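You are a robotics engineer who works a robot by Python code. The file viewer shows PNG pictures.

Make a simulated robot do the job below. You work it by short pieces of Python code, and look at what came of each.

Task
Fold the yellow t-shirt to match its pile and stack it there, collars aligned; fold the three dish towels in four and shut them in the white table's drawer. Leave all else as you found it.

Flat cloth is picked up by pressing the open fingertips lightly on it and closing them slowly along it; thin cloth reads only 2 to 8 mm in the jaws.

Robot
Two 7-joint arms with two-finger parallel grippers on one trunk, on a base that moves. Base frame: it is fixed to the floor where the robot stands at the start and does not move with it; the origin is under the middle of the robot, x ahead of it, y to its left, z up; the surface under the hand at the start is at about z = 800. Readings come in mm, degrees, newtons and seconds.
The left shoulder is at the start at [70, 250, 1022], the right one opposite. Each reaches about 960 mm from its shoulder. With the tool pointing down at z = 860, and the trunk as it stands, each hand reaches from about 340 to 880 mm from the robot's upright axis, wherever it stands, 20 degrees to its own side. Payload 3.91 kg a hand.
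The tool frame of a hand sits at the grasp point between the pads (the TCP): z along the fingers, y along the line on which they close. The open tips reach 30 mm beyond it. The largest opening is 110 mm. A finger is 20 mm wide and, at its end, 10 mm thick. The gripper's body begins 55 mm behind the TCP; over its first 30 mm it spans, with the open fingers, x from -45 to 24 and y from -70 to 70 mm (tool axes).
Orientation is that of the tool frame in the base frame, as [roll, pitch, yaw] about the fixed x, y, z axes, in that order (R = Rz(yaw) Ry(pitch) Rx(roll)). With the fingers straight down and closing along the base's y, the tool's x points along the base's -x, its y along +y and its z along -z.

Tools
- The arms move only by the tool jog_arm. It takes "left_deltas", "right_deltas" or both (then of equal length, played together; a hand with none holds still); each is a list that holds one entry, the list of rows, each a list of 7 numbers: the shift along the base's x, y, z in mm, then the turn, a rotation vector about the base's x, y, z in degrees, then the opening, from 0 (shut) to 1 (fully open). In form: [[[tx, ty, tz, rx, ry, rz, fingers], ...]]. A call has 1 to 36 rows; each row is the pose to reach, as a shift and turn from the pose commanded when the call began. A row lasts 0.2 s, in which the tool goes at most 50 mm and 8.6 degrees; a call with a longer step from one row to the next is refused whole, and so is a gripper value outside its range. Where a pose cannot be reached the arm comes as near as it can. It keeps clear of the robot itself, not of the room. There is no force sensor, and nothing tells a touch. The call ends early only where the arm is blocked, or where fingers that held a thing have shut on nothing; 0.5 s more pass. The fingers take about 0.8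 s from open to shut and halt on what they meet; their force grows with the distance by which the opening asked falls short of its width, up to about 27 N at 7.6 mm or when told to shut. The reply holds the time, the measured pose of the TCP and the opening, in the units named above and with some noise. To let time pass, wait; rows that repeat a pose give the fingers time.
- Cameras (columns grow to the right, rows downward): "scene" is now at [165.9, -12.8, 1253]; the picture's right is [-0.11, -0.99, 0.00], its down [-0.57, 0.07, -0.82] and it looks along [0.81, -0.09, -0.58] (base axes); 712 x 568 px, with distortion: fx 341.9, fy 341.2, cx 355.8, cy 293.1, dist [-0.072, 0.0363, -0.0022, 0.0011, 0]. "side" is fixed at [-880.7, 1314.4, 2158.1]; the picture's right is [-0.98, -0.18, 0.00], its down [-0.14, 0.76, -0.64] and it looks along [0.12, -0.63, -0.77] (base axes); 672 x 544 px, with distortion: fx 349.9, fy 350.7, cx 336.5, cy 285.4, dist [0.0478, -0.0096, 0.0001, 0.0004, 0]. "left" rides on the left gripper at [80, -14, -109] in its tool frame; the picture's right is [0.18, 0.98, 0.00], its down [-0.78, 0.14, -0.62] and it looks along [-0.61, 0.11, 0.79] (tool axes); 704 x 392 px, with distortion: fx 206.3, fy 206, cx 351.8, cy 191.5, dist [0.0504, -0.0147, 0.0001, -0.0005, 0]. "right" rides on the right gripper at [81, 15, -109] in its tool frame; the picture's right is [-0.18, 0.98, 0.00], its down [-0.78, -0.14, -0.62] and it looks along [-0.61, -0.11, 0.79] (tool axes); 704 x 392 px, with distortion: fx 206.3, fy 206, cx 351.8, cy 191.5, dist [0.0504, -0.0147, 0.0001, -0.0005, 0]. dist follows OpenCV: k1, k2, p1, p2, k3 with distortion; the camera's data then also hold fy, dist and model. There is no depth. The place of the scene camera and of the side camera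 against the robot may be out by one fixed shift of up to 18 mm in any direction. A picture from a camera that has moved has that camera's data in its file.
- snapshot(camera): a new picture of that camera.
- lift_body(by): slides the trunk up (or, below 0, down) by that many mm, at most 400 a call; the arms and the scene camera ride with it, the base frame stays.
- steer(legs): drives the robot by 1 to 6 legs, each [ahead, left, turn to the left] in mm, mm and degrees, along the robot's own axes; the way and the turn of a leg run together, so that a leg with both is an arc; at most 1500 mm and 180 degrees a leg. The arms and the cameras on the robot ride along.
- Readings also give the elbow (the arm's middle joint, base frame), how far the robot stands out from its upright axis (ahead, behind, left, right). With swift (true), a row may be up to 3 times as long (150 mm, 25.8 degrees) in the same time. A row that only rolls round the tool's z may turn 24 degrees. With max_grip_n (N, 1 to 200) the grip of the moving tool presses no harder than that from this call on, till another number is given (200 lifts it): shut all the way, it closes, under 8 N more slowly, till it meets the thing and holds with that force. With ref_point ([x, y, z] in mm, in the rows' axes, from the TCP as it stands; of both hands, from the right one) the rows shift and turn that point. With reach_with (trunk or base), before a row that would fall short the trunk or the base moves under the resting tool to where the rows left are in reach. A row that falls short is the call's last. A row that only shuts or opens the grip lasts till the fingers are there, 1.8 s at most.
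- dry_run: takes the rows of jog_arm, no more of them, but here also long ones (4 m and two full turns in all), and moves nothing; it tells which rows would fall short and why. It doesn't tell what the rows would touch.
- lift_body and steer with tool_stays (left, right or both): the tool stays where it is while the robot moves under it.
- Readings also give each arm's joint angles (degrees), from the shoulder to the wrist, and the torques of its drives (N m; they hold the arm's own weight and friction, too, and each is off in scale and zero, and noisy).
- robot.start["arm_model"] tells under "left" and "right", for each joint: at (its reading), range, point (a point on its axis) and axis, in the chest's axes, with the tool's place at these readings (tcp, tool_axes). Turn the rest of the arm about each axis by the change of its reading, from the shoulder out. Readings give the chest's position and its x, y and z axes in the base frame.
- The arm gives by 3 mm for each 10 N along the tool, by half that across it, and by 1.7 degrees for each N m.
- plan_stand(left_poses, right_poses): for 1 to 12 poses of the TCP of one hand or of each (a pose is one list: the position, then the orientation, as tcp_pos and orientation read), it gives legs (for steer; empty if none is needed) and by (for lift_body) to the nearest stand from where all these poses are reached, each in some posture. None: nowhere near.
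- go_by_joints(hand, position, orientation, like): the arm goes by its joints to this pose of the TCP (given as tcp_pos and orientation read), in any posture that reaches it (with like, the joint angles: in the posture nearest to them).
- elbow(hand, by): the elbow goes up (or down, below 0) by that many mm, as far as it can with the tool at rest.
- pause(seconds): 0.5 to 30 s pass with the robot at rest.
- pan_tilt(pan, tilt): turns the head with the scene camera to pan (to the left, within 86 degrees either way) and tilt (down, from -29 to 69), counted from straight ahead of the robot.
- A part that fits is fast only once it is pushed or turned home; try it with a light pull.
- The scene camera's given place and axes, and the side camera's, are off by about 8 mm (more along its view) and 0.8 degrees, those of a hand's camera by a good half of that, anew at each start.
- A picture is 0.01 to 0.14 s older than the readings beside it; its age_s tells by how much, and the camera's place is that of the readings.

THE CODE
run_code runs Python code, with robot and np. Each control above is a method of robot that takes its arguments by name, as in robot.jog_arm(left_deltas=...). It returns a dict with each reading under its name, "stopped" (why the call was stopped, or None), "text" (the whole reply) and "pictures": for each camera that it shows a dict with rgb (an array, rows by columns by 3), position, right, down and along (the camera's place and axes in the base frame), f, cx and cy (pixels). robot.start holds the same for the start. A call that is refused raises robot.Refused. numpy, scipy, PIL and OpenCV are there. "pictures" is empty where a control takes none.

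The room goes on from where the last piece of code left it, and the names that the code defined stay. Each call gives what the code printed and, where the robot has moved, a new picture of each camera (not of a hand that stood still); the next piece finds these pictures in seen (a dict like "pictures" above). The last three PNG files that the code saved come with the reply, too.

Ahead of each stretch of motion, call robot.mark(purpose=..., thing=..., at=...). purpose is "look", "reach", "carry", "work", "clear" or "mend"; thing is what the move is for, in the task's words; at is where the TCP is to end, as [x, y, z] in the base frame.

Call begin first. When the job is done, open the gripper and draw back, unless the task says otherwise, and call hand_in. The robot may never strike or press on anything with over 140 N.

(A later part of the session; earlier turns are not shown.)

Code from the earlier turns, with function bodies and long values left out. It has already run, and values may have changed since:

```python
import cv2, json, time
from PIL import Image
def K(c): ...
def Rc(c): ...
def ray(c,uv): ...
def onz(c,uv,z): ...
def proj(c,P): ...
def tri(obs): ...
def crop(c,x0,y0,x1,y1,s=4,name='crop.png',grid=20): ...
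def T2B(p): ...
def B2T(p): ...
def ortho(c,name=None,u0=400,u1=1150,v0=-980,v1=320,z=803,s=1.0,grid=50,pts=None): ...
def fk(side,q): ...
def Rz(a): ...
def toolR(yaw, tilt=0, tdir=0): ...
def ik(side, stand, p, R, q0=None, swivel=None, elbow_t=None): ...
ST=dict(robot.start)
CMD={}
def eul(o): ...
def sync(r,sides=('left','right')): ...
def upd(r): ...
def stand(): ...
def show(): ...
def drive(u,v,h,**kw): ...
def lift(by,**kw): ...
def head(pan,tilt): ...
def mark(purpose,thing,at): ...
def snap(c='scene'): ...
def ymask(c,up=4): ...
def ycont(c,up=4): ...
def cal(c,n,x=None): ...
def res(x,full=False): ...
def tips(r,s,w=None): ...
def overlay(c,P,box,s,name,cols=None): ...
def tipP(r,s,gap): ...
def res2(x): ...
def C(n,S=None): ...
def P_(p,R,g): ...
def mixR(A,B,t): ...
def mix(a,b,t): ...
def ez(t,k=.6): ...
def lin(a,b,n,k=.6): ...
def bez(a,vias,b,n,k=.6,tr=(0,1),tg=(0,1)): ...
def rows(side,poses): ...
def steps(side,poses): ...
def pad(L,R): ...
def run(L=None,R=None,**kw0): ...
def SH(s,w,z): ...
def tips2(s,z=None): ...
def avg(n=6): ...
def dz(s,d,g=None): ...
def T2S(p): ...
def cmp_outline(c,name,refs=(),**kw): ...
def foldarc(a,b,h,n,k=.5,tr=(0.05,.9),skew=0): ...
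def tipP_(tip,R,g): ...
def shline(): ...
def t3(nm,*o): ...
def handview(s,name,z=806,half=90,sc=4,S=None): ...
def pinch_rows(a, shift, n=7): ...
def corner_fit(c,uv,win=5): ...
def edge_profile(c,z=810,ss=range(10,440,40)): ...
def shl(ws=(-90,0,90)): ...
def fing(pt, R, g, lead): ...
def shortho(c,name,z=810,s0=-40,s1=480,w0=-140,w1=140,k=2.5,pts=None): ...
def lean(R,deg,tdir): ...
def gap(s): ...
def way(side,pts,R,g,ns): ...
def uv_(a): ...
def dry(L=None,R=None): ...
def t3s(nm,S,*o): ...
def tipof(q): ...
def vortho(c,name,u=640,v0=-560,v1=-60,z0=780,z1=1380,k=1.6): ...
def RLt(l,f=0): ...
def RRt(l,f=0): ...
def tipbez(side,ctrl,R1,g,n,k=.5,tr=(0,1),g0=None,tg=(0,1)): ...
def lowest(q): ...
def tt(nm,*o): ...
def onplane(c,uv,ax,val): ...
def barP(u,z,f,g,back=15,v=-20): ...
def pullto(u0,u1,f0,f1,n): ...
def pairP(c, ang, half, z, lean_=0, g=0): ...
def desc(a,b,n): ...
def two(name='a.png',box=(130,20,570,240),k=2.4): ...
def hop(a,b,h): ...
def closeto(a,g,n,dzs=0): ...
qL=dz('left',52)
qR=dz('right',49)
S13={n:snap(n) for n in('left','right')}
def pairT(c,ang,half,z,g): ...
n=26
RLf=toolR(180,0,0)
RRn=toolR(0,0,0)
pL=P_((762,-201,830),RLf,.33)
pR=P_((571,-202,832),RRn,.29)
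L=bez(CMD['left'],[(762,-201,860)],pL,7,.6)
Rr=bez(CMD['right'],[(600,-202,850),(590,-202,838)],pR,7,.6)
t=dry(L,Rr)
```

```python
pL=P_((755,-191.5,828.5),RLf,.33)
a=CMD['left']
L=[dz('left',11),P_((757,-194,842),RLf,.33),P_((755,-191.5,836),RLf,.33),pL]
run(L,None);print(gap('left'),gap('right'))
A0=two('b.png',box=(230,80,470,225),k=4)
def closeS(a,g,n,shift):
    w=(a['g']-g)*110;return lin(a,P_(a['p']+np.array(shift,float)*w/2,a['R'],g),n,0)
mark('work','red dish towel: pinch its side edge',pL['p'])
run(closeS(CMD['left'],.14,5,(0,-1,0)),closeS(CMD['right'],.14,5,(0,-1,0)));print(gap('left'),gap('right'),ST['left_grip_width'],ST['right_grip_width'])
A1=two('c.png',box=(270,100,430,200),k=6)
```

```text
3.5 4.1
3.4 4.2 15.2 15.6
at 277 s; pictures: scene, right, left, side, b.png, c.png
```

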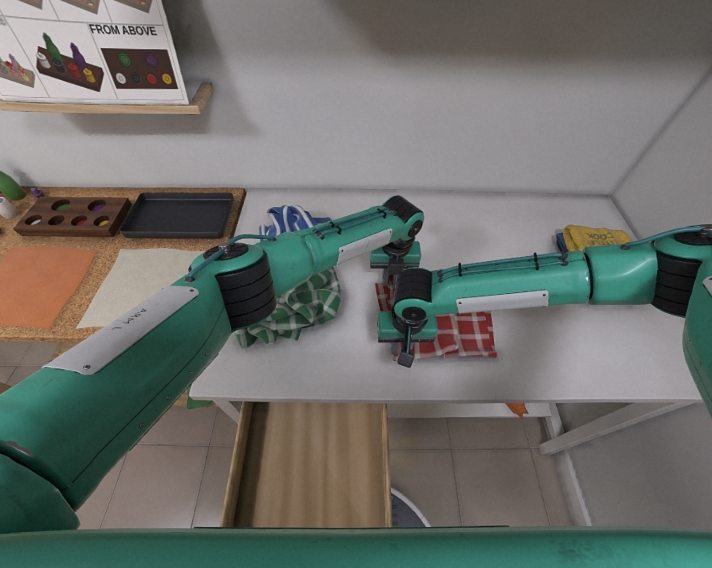

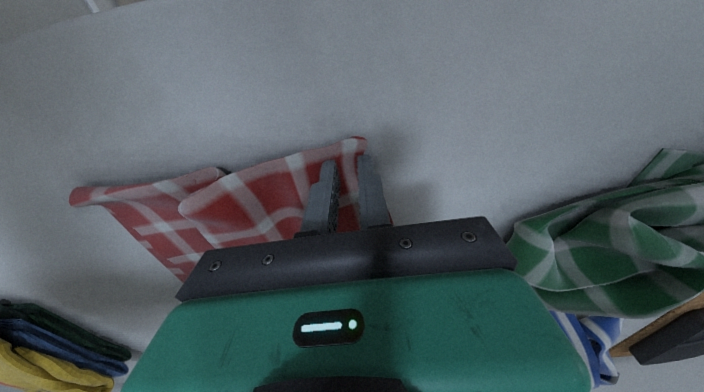

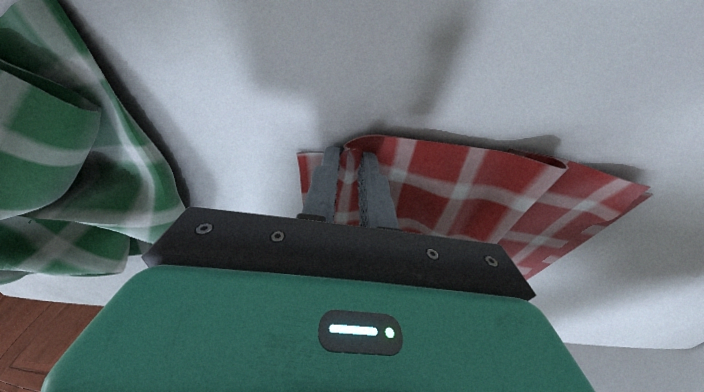

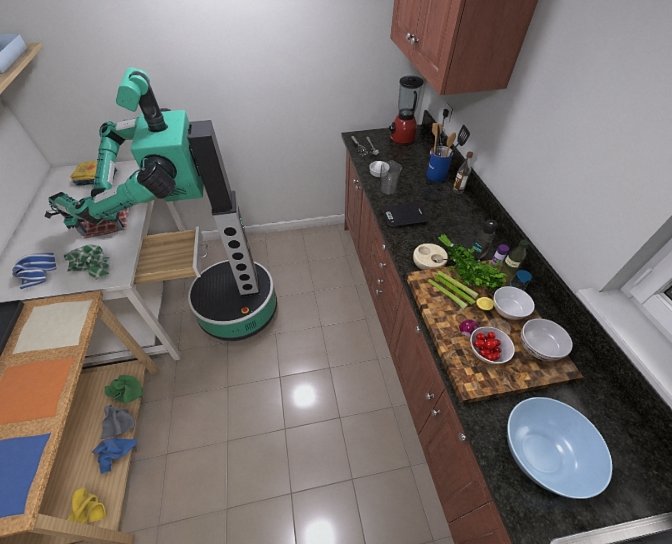

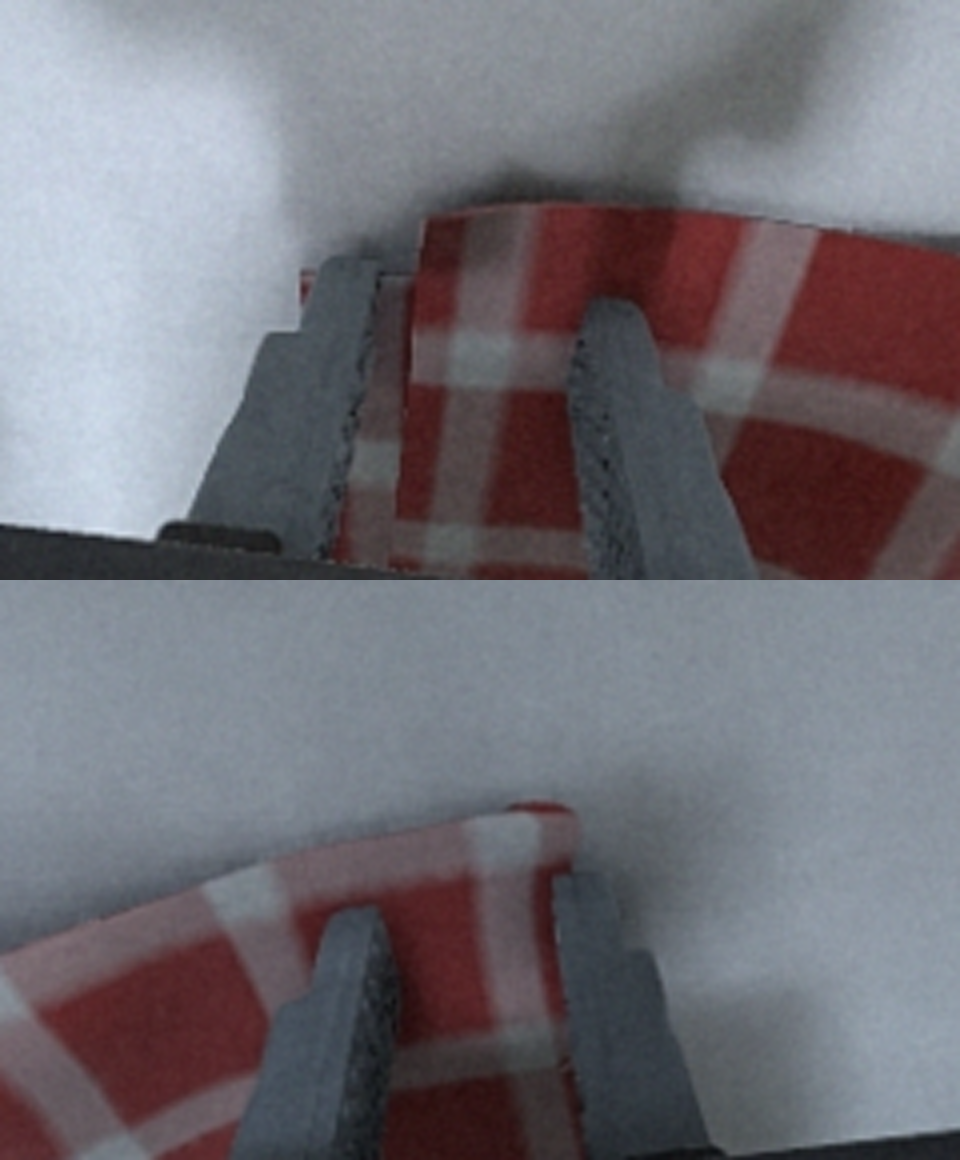

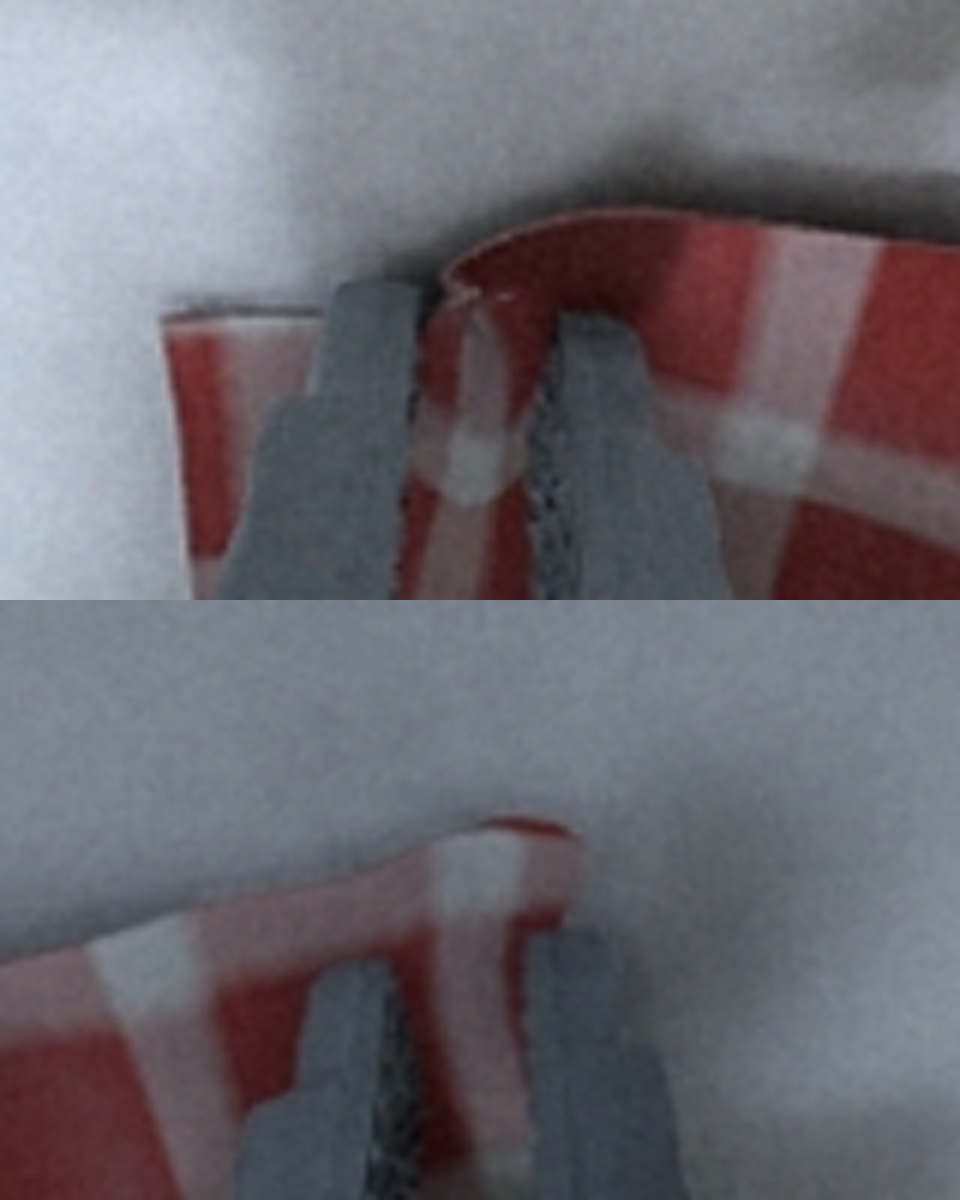

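```python
Rt=lean(RLf,6,-90)
def sweep(pt,R,w,zc,lead,tilt):
    # inner finger's inner edge over pt; outer finger's lowest corner at zc
    return fing((pt[0],pt[1],zc+(w+10)*np.sin(np.radians(tilt))),R,w/110,lead)
pt=(755,-208.5);ld=(0,1,0)
L=[sweep(pt,lean(RLf,3,-90),18,804,ld,3),sweep(pt,Rt,30,805,ld,6),sweep(pt,Rt,38,805,ld,6),sweep(pt,Rt,38,801,ld,6),sweep(pt,Rt,38,797,ld,6)]
mark('mend','red dish towel: pinch its side edge',L[-1]['p'])
run(L,None);print(gap('left'),gap('right'))
B0=snap('left')
run([sweep(pt,Rt,w,797,ld,6) for w in(34,30,26,22,18,14)],None);print(gap('left'),ST['left_grip_width'])
B1=snap('left')
Image.fromarray(np.vstack([cv2.resize(b['rgb'][100:200,270:430],None,fx=6,fy=6,interpolation=cv2.INTER_CUBIC) for b in(B0,B1)])).save('c.png')
```

```text
3.6 4.2
3.8 14.0
at 280 s; pictures: scene, left, side, c.png
```

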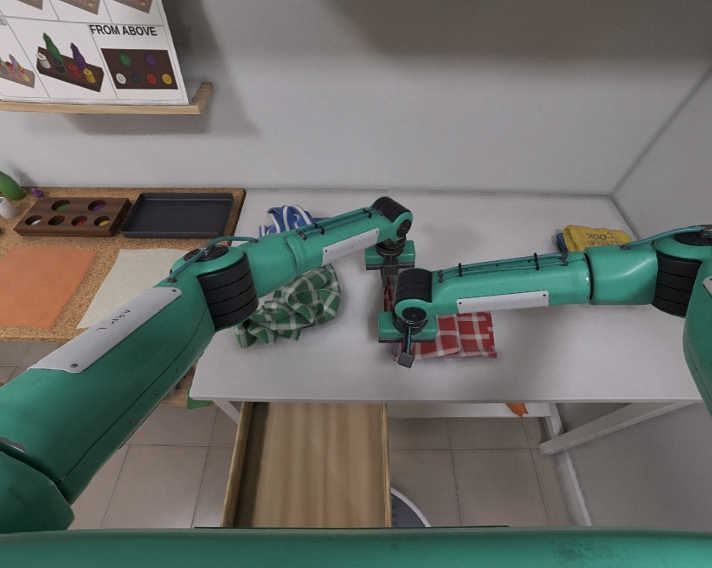

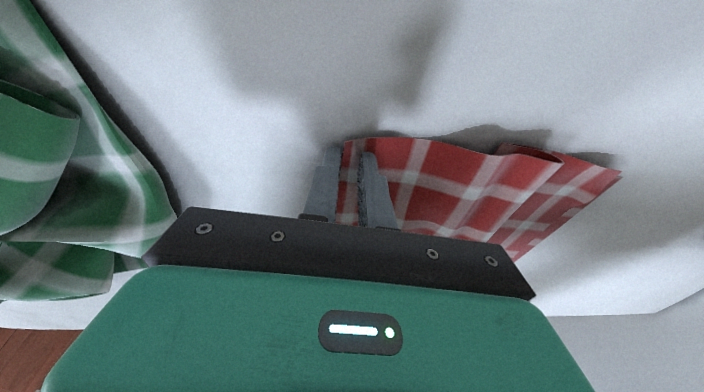

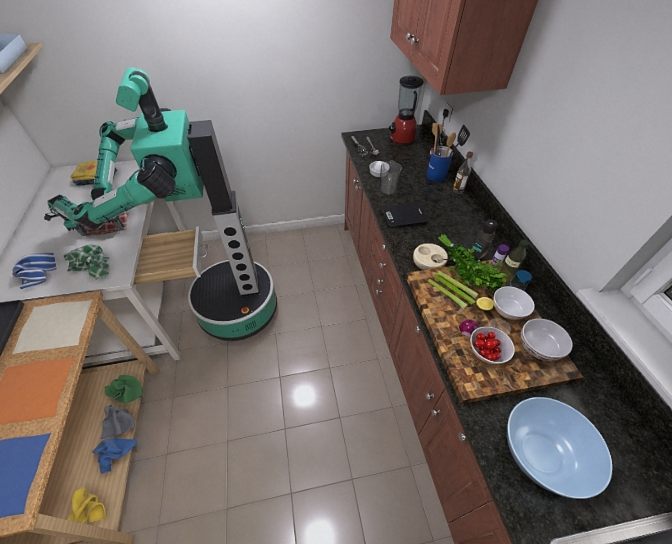

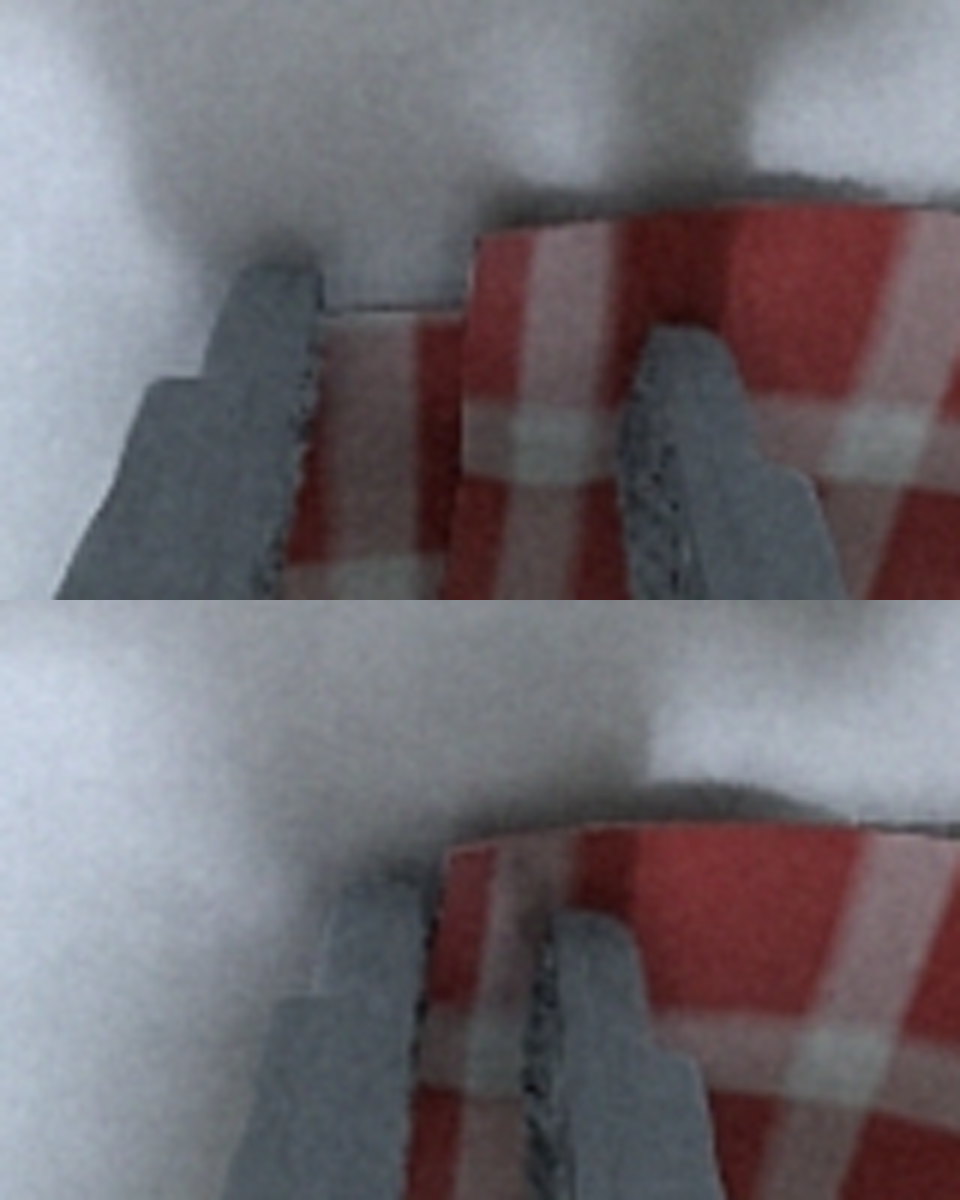

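```python
a=CMD['right']
Rr=closeS(a,0,3,(0,-1,0));Rr+=[Rr[-1]]
L=[dz('left',6),dz('left',20,.2),dz('left',40,.3),dz('left',60,.4)]
mark('mend','red dish towel: lift by its closed corner',(600,-215,1280))
run(L,Rr);print(gap('right'),ST['right_grip_width'])
A0=two('b.png',box=(270,100,430,200),k=6)
wait=P_((615,15,1045),toolR(-90,78,-90),.64)
top=tipP_((610,-215,1262),RRt(30,15),0)
L=bez(CMD['left'],[(740,-120,960),(650,0,1010)],wait,18,.3,tr=(0.05,1))
L+=[L[-1]]*8
Rr=bez(CMD['right'],[(590,-225,900),(660,-275,1080),(630,-240,1230)],top,26,.5,tr=(.4,1))
t=dry(L,Rr);print(t)
```

```text
4.1 5.1
left rows 26 maxstep [22.2  7.4]
right rows 26 maxstep [27.1  7.2]
every row is in reach
every row is in reach
at 281 s; pictures: scene, right, left, side, b.png
```

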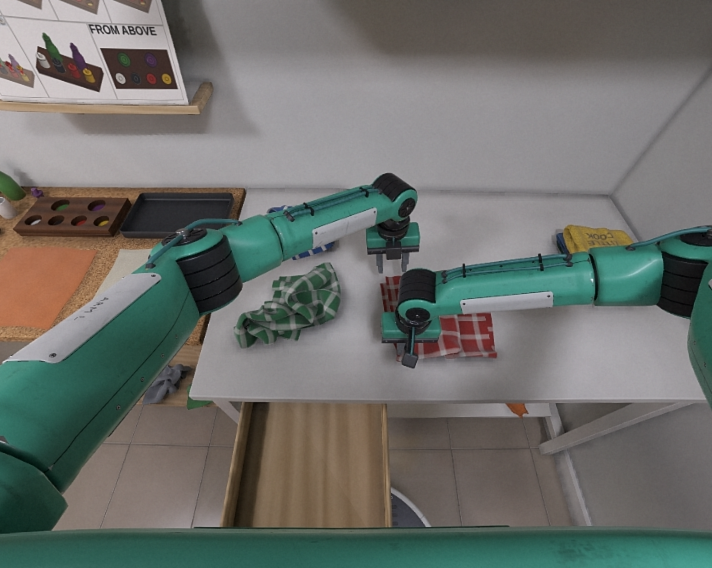

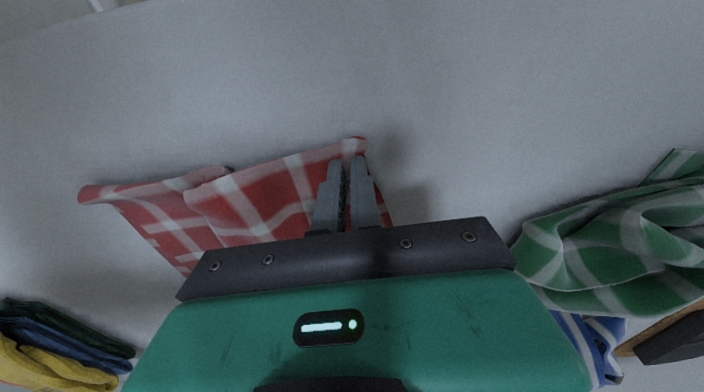

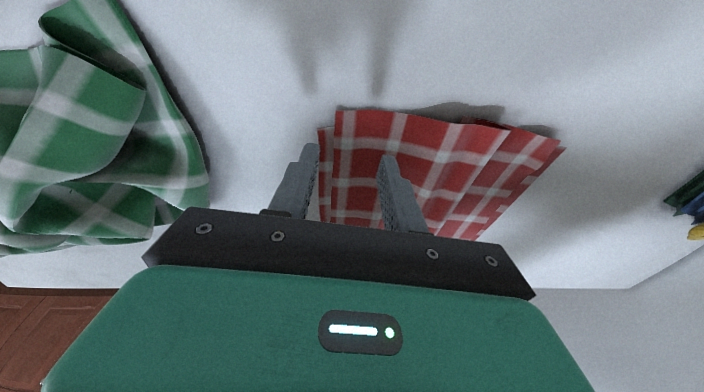

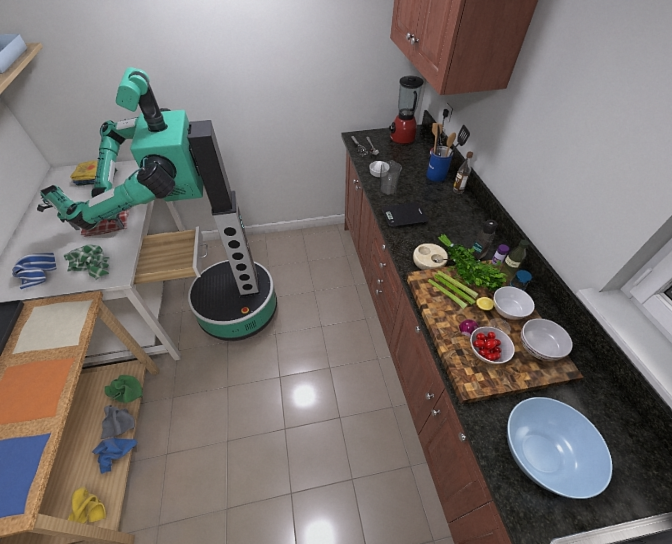

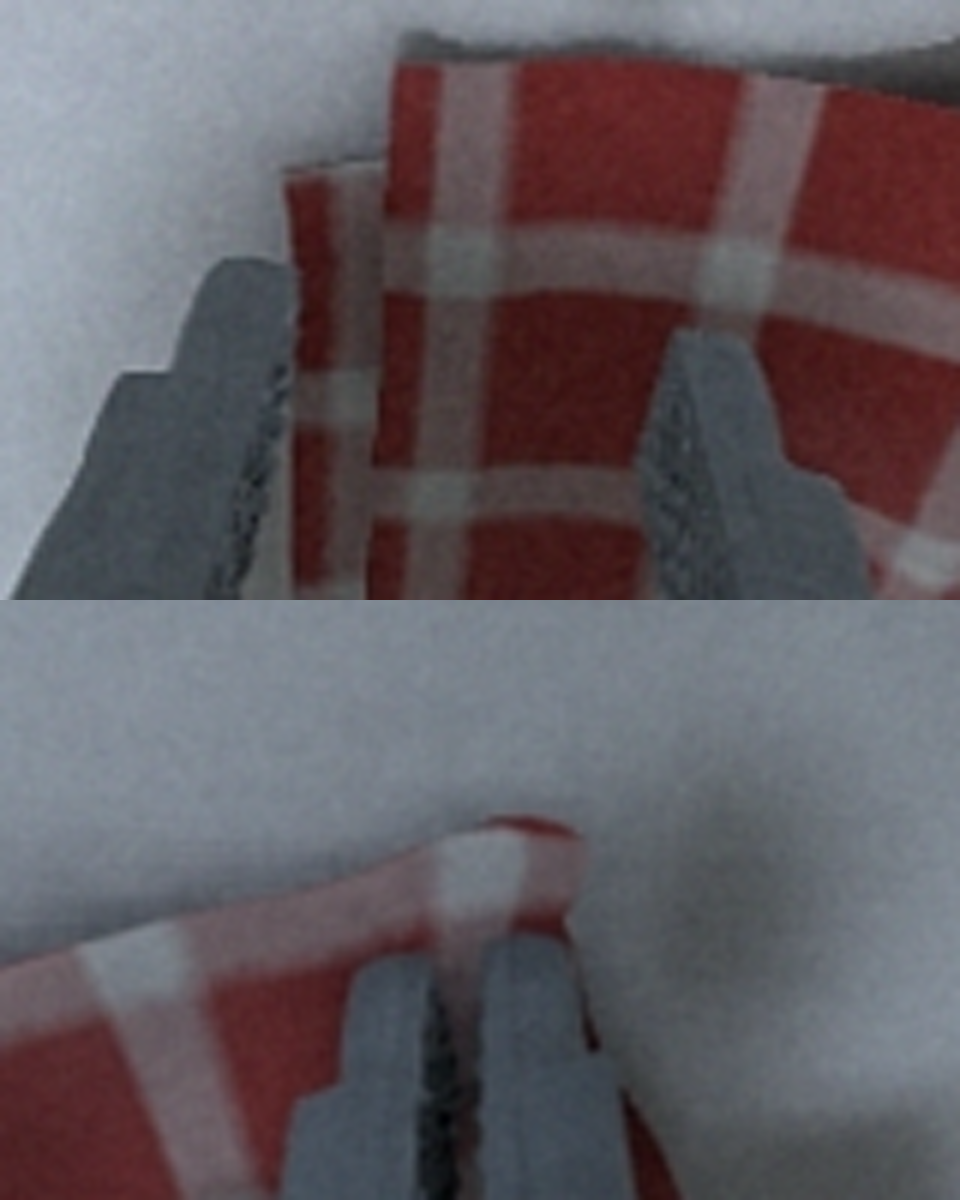

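```python
run(L[:7],Rr[:7]);print(ST['right_grip_width'],tipof(CMD['right']))
p=snap('right');crop(p,200,60,500,230,3.4,'b.png',20)
L2,R2=L[7:],Rr[7:]
```

```text
STOPPED time_s: 282.0
left_tcp_pos: [756.1, 122.7, 912.2]
left_orientation: [170.1, 4.7, 26.9]
left_grip_width: 47.2
left_joint angles: [66.3, 3.3, -78.9, 59.1, 73.9, -79.6, -121.7]
left_joint torques: [26.23, -2.78, 10.44, 3.63, -0.14, 0.01, 0.12]
left_elbow: [429.1, 339.0, 1137.9]
right_tcp_pos: [617.5, 12.1, 852.2]
right_orientation: [179.9, 0.2, -157.7]
right_grip_width: 0.0
right_joint angles: [73.9, 32.5, -109.2, 104.9, 67.7, -67.5, 79.1]
right_joint torques: [18.03, -0.83, 9.82, 4.05, 0.08, -0.28, -0.15]
right_elbow: [660.1, -325.0, 1193.0]
left joints allow a turn about the tool's z of: [50.0, -310.0]
right joints allow a turn about the tool's z of: [100.0, -260.0]
trunk travel left (down, up): [-731.0, 209.0]
robot x, y, heading: [114.8, -62.5, 22.4]
stands out: [780.0, 290.0, 330.0, 530.0]
chest position: [124.5, -60.3, 1295.2]
chest axes: [[0.926, 0.3776, -0.0045], [-0.3776, 0.926, 0.0012], [0.0046, 0.0006, 1.0]]
head pan, tilt: [-0.1, 54.9]
stopped in row 3 (right hand): the held thing left the tool; the commanded pose is now the measured one
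0.0 [ 576.8 -221.1  822.2]
at 282 s; pictures: scene, right, left, side, b.png
```

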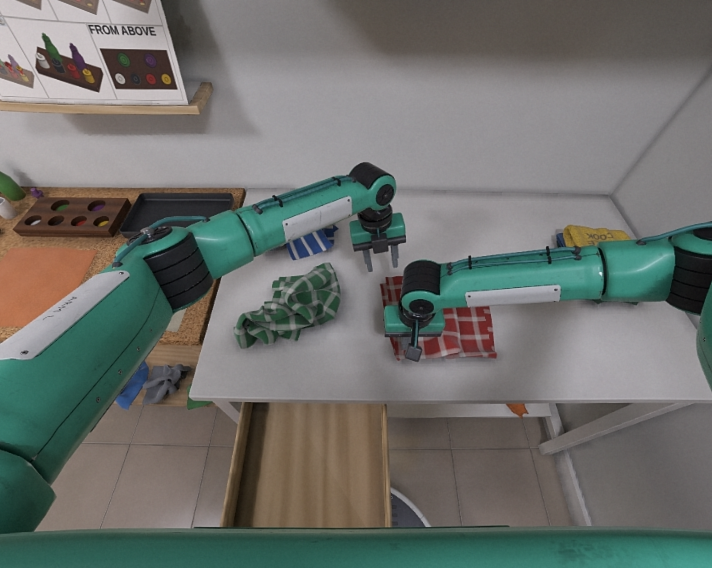

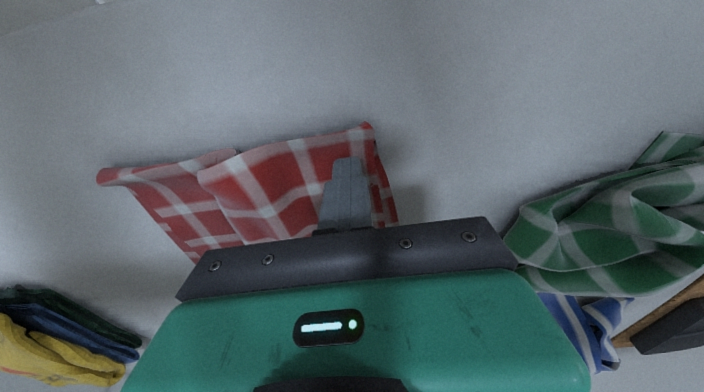

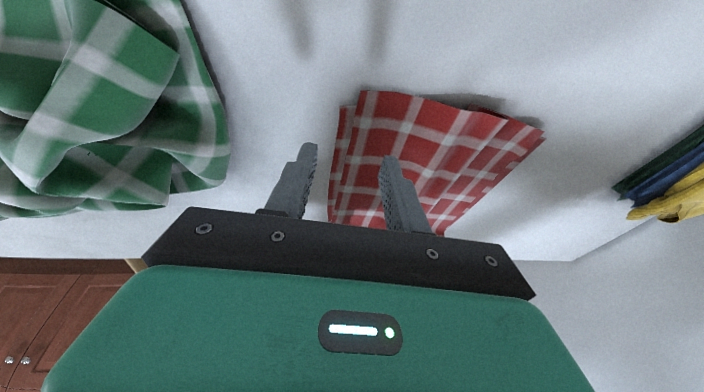

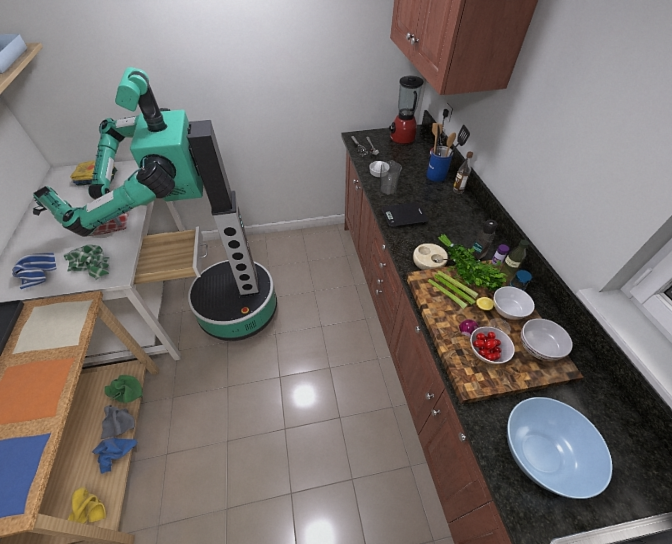

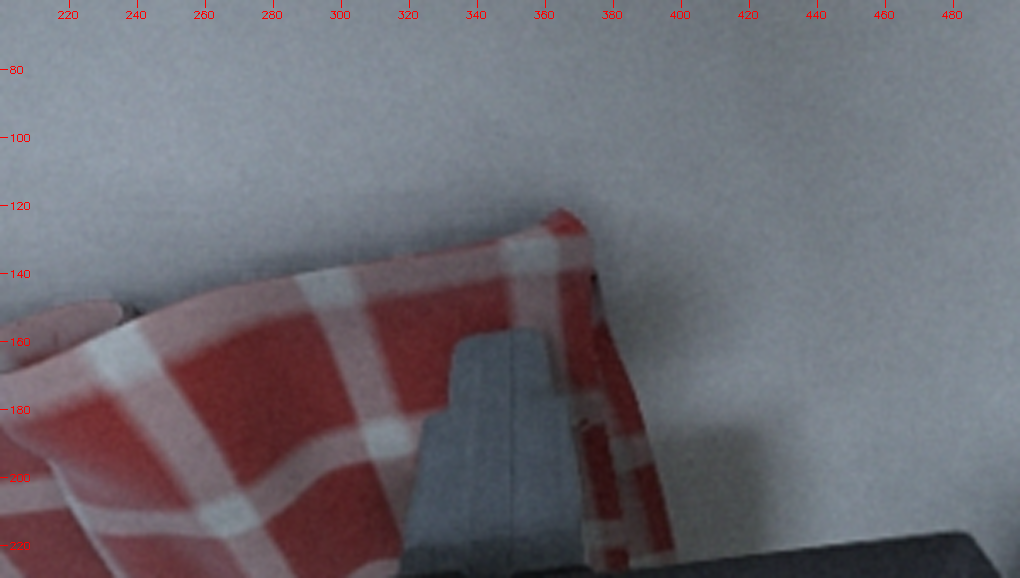

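```python
S14=dict(seen)
ortho(C('right'),'a.png',u0=500,u1=680,v0=-460,v1=-120,z=806,s=3,grid=20,pts=tips2('right'))
ortho(C('left'),'b.png',u0=520,u1=830,v0=-480,v1=-130,z=805,s=2.8,grid=20)
ortho(C('scene'),'c.png',u0=500,u1=830,v0=-480,v1=-130,z=805,s=2.8,grid=20)
show()
```

```text
t 282.0 stopped stopped in row 3 (right hand): the held thing left the tool; the commanded pose is now the measured one stand [  82.9 -101.1    0.3 1295.2] out [780.0, 290.0, 330.0, 530.0]
  left tcp [ 746.7 -170.8  912.2] cmd [ 746.7 -170.8  912.2] w 47.2 elb [ 525.  153. 1138.] q [  66.    3.  -79.   59.   74.  -80. -122.] tq [26.2 -2.8 10.4  3.6 -0.1  0.   0.1]
  right tcp [ 576.7 -221.1  852.2] cmd [ 576.7 -221.1  852.2] w 0.0 elb [ 489. -549. 1193.] q [  74.   32. -109.  105.   68.  -68.   79.] tq [18.  -0.8  9.8  4.   0.1 -0.3 -0.2]
at 282 s; pictures: a.png, b.png, c.png
```

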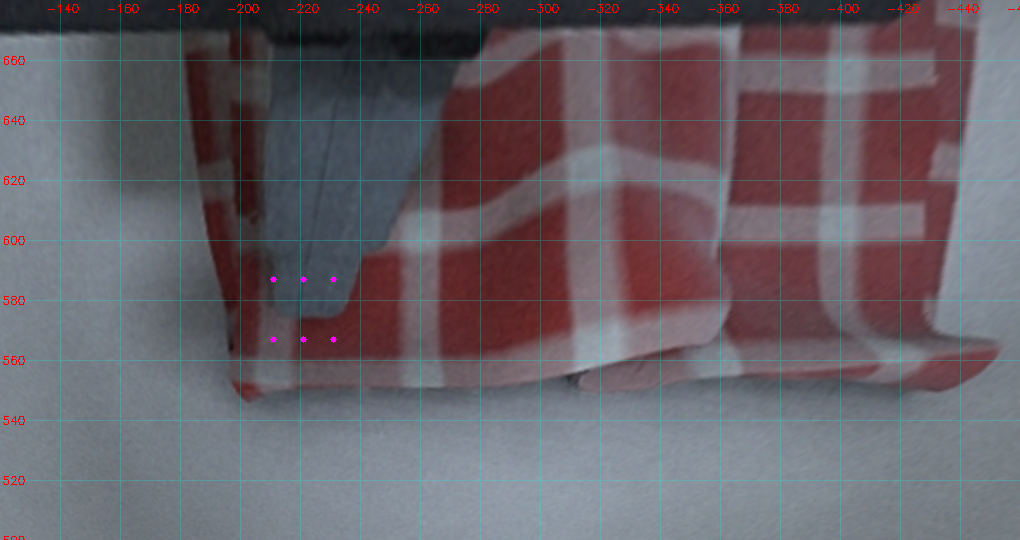

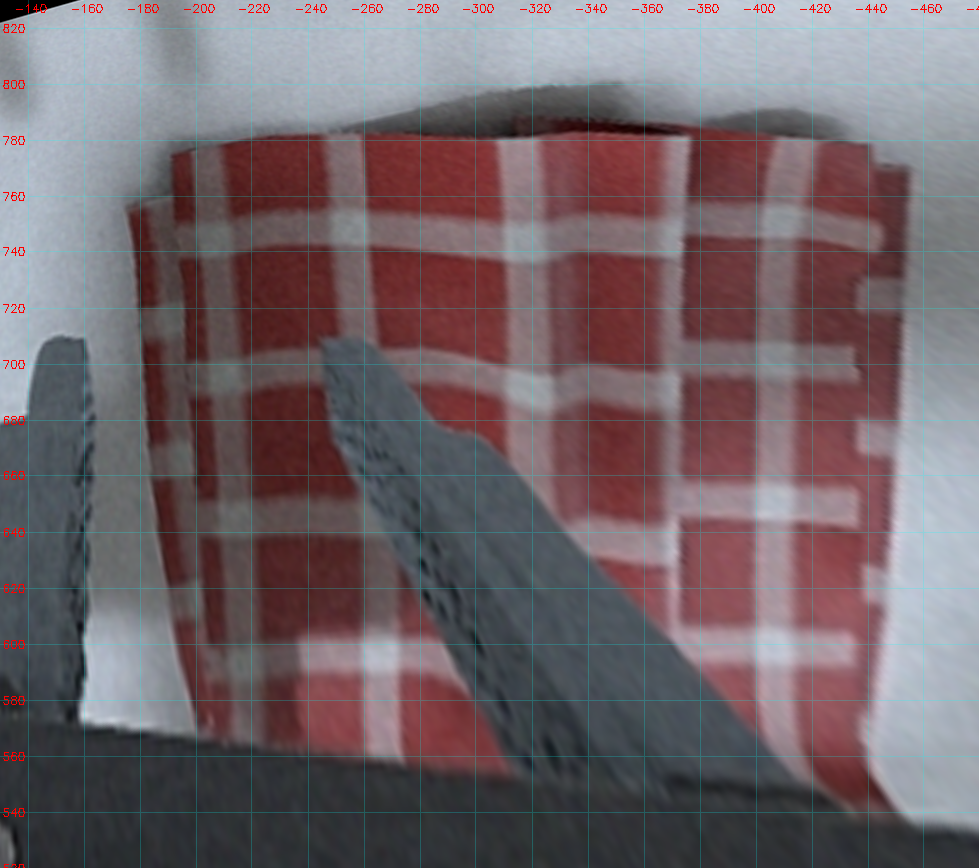

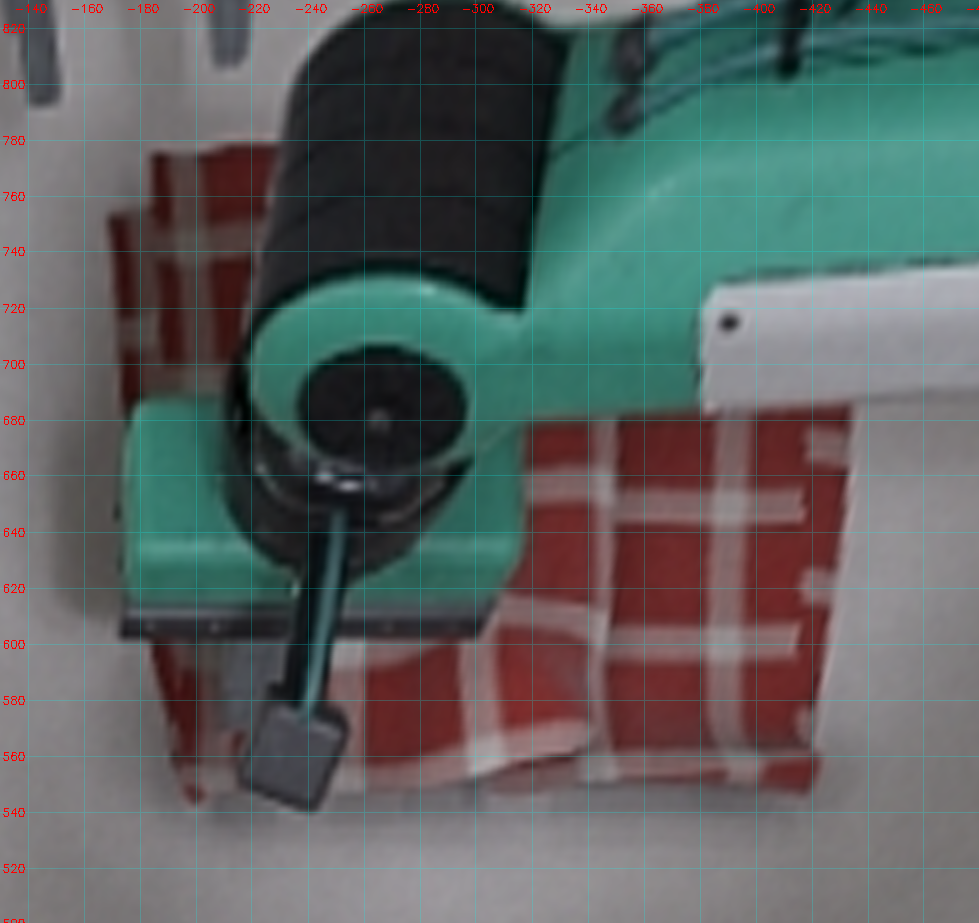

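```python
pR=P_((564,-231,832),RRn,.38)
a=CMD['right']
Rr=[P_((573,-224,852),RRn,.15),P_((567,-229,850),RRn,.3),P_((564,-231,845),RRn,.38),P_((564,-231,837),RRn,.38),pR]
wait=P_((615,15,1045),toolR(-90,78,-90),.64)
Lall=bez(CMD['left'],[(730,-110,970),(650,0,1010)],wait,16,.3)
mark('mend','red dish towel: pinch its closed corner again',pR['p'])
Rr+=closeS(pR,0,8,(0,-1,0));Rr+=[Rr[-1]]
t=dry(Lall,Rr);print(t)
if 'every row' in t:
    run(Lall,Rr);print(gap('right'),ST['right_grip_width'])
    crop(snap('right'),250,90,450,220,5,'b.png',20)
```

```text
left rows 16 maxstep [21.9  7.3]
right rows 16 maxstep [8.1 0.3]
every row is in reach
every row is in reach
4.3 2.3
at 286 s; pictures: scene, right, left, side, b.png
```

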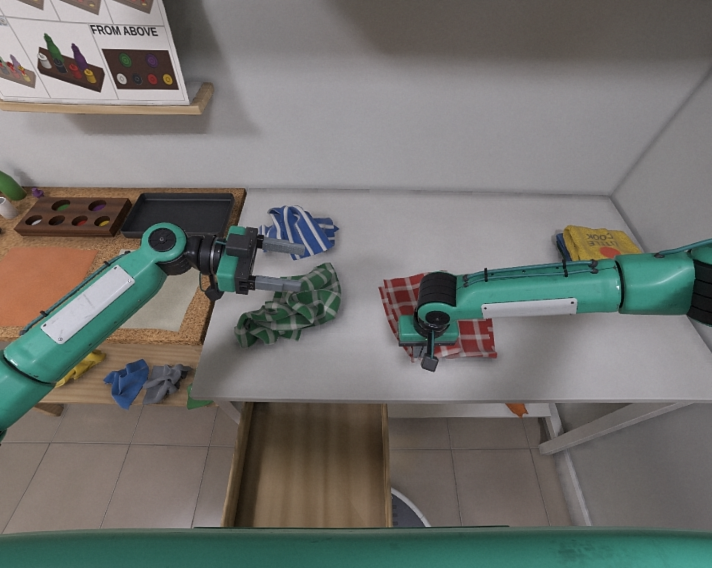

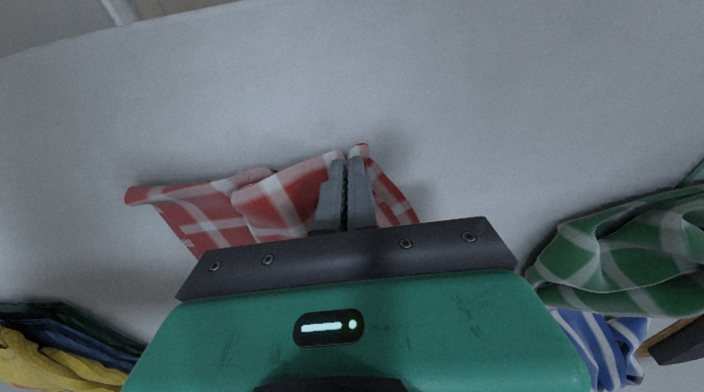

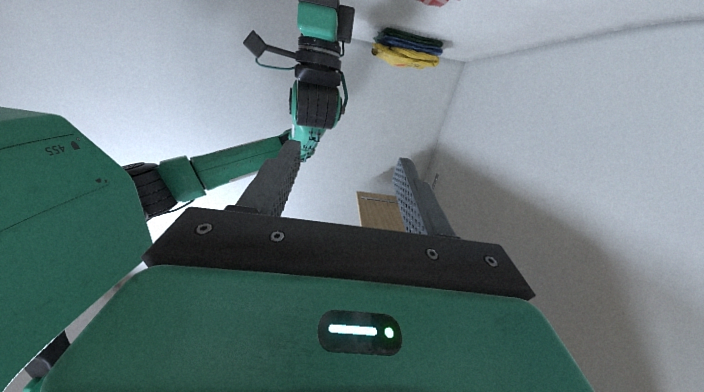

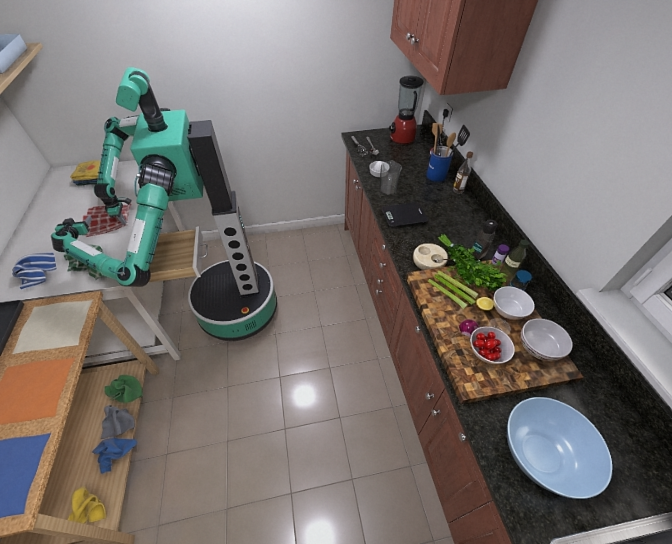

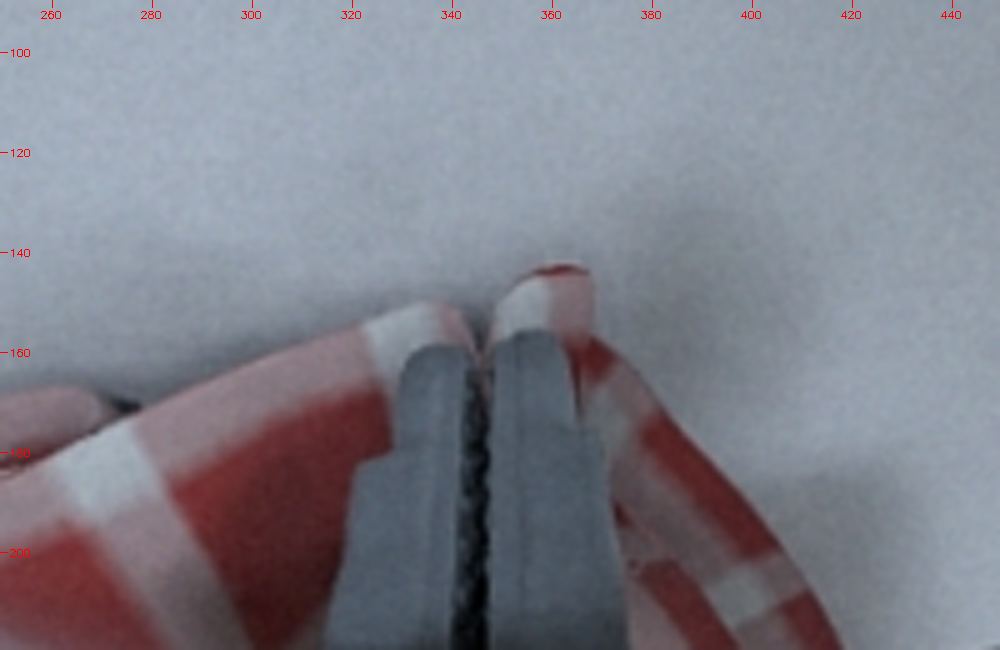

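```python
top=tipP_((610,-215,1250),RRt(25,15),0)
Rr=bez(CMD['right'],[(585,-255,900),(660,-285,1060),(635,-250,1215)],top,24,.6,tr=(.42,1))
t=dry(None,Rr);print(t)
if 'every row' in t:
    mark('mend','red dish towel: lift by its closed corner',top['p'])
    run(None,Rr);r=robot.pause(seconds=1.0);upd(r);show()
```

```text
right rows 24 maxstep [29.4  8. ]
every row is in reach
every row is in reach
t 293.5 stopped None stand [  82.9 -101.1    0.3 1295.5] out [580.0, 290.0, 610.0, 620.0]
  left tcp [ 614.7   14.3 1045.4] cmd [ 615.   15. 1045.] w 70.2 elb [ 316.  421. 1048.] q [ 30.  45. -41. 105. 122. -54. -71.] tq [16.4  7.7 10.9  5.5  0.6  0.2  0.1]
  right tcp [ 602.5 -226.9 1276. ] cmd [ 603.  -227.7 1276.3] w 2.3 elb [ 424. -644. 1359.] q [103.  50. -81. 119. 101. -74. -21.] tq [16.  -5.2 11.  -3.1  0.   0.1 -0.2]
at 294 s; pictures: scene, right, side
```

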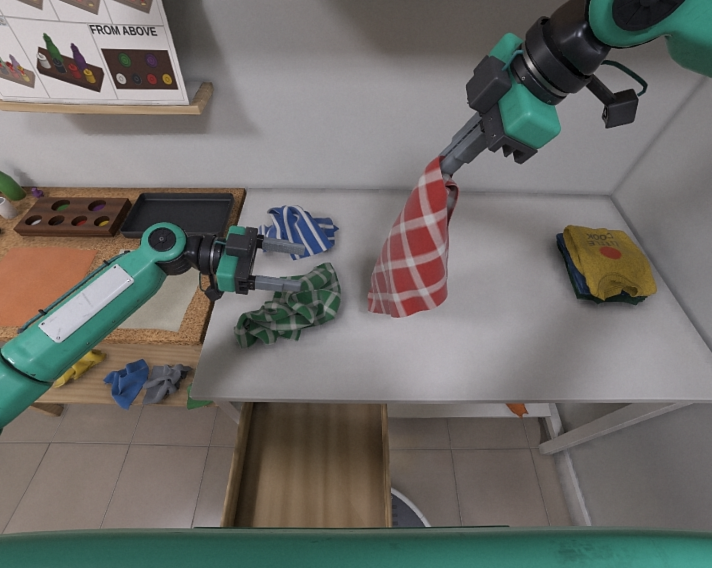

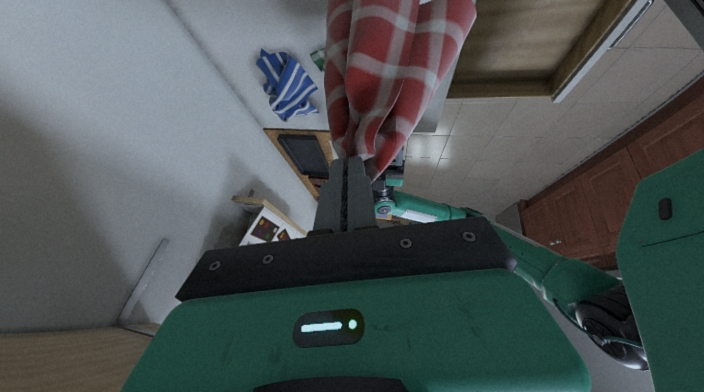

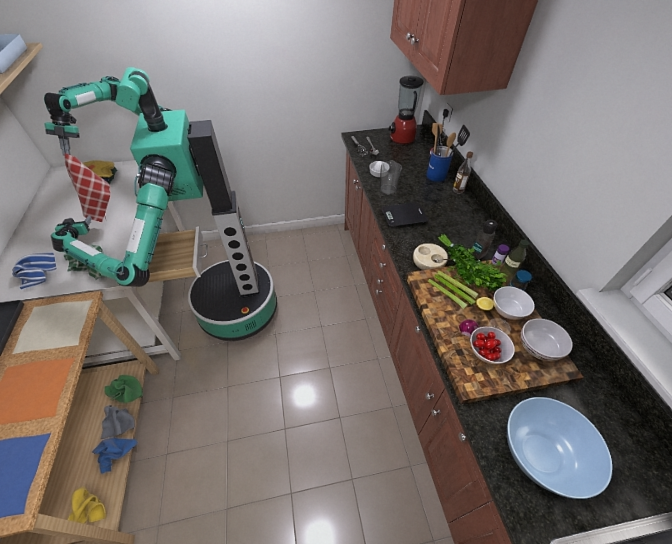

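```python
S15={n:snap(n) for n in('scene','left','right','side')}
crop(S15['scene'],345,140,485,330,5,'a.png',10)
crop(S15['left'],230,0,480,250,4,'b.png',20)
crop(S15['side'],45,135,135,235,9,'c.png',10)
```

```text
at 294 s; pictures: a.png, b.png, c.png
```

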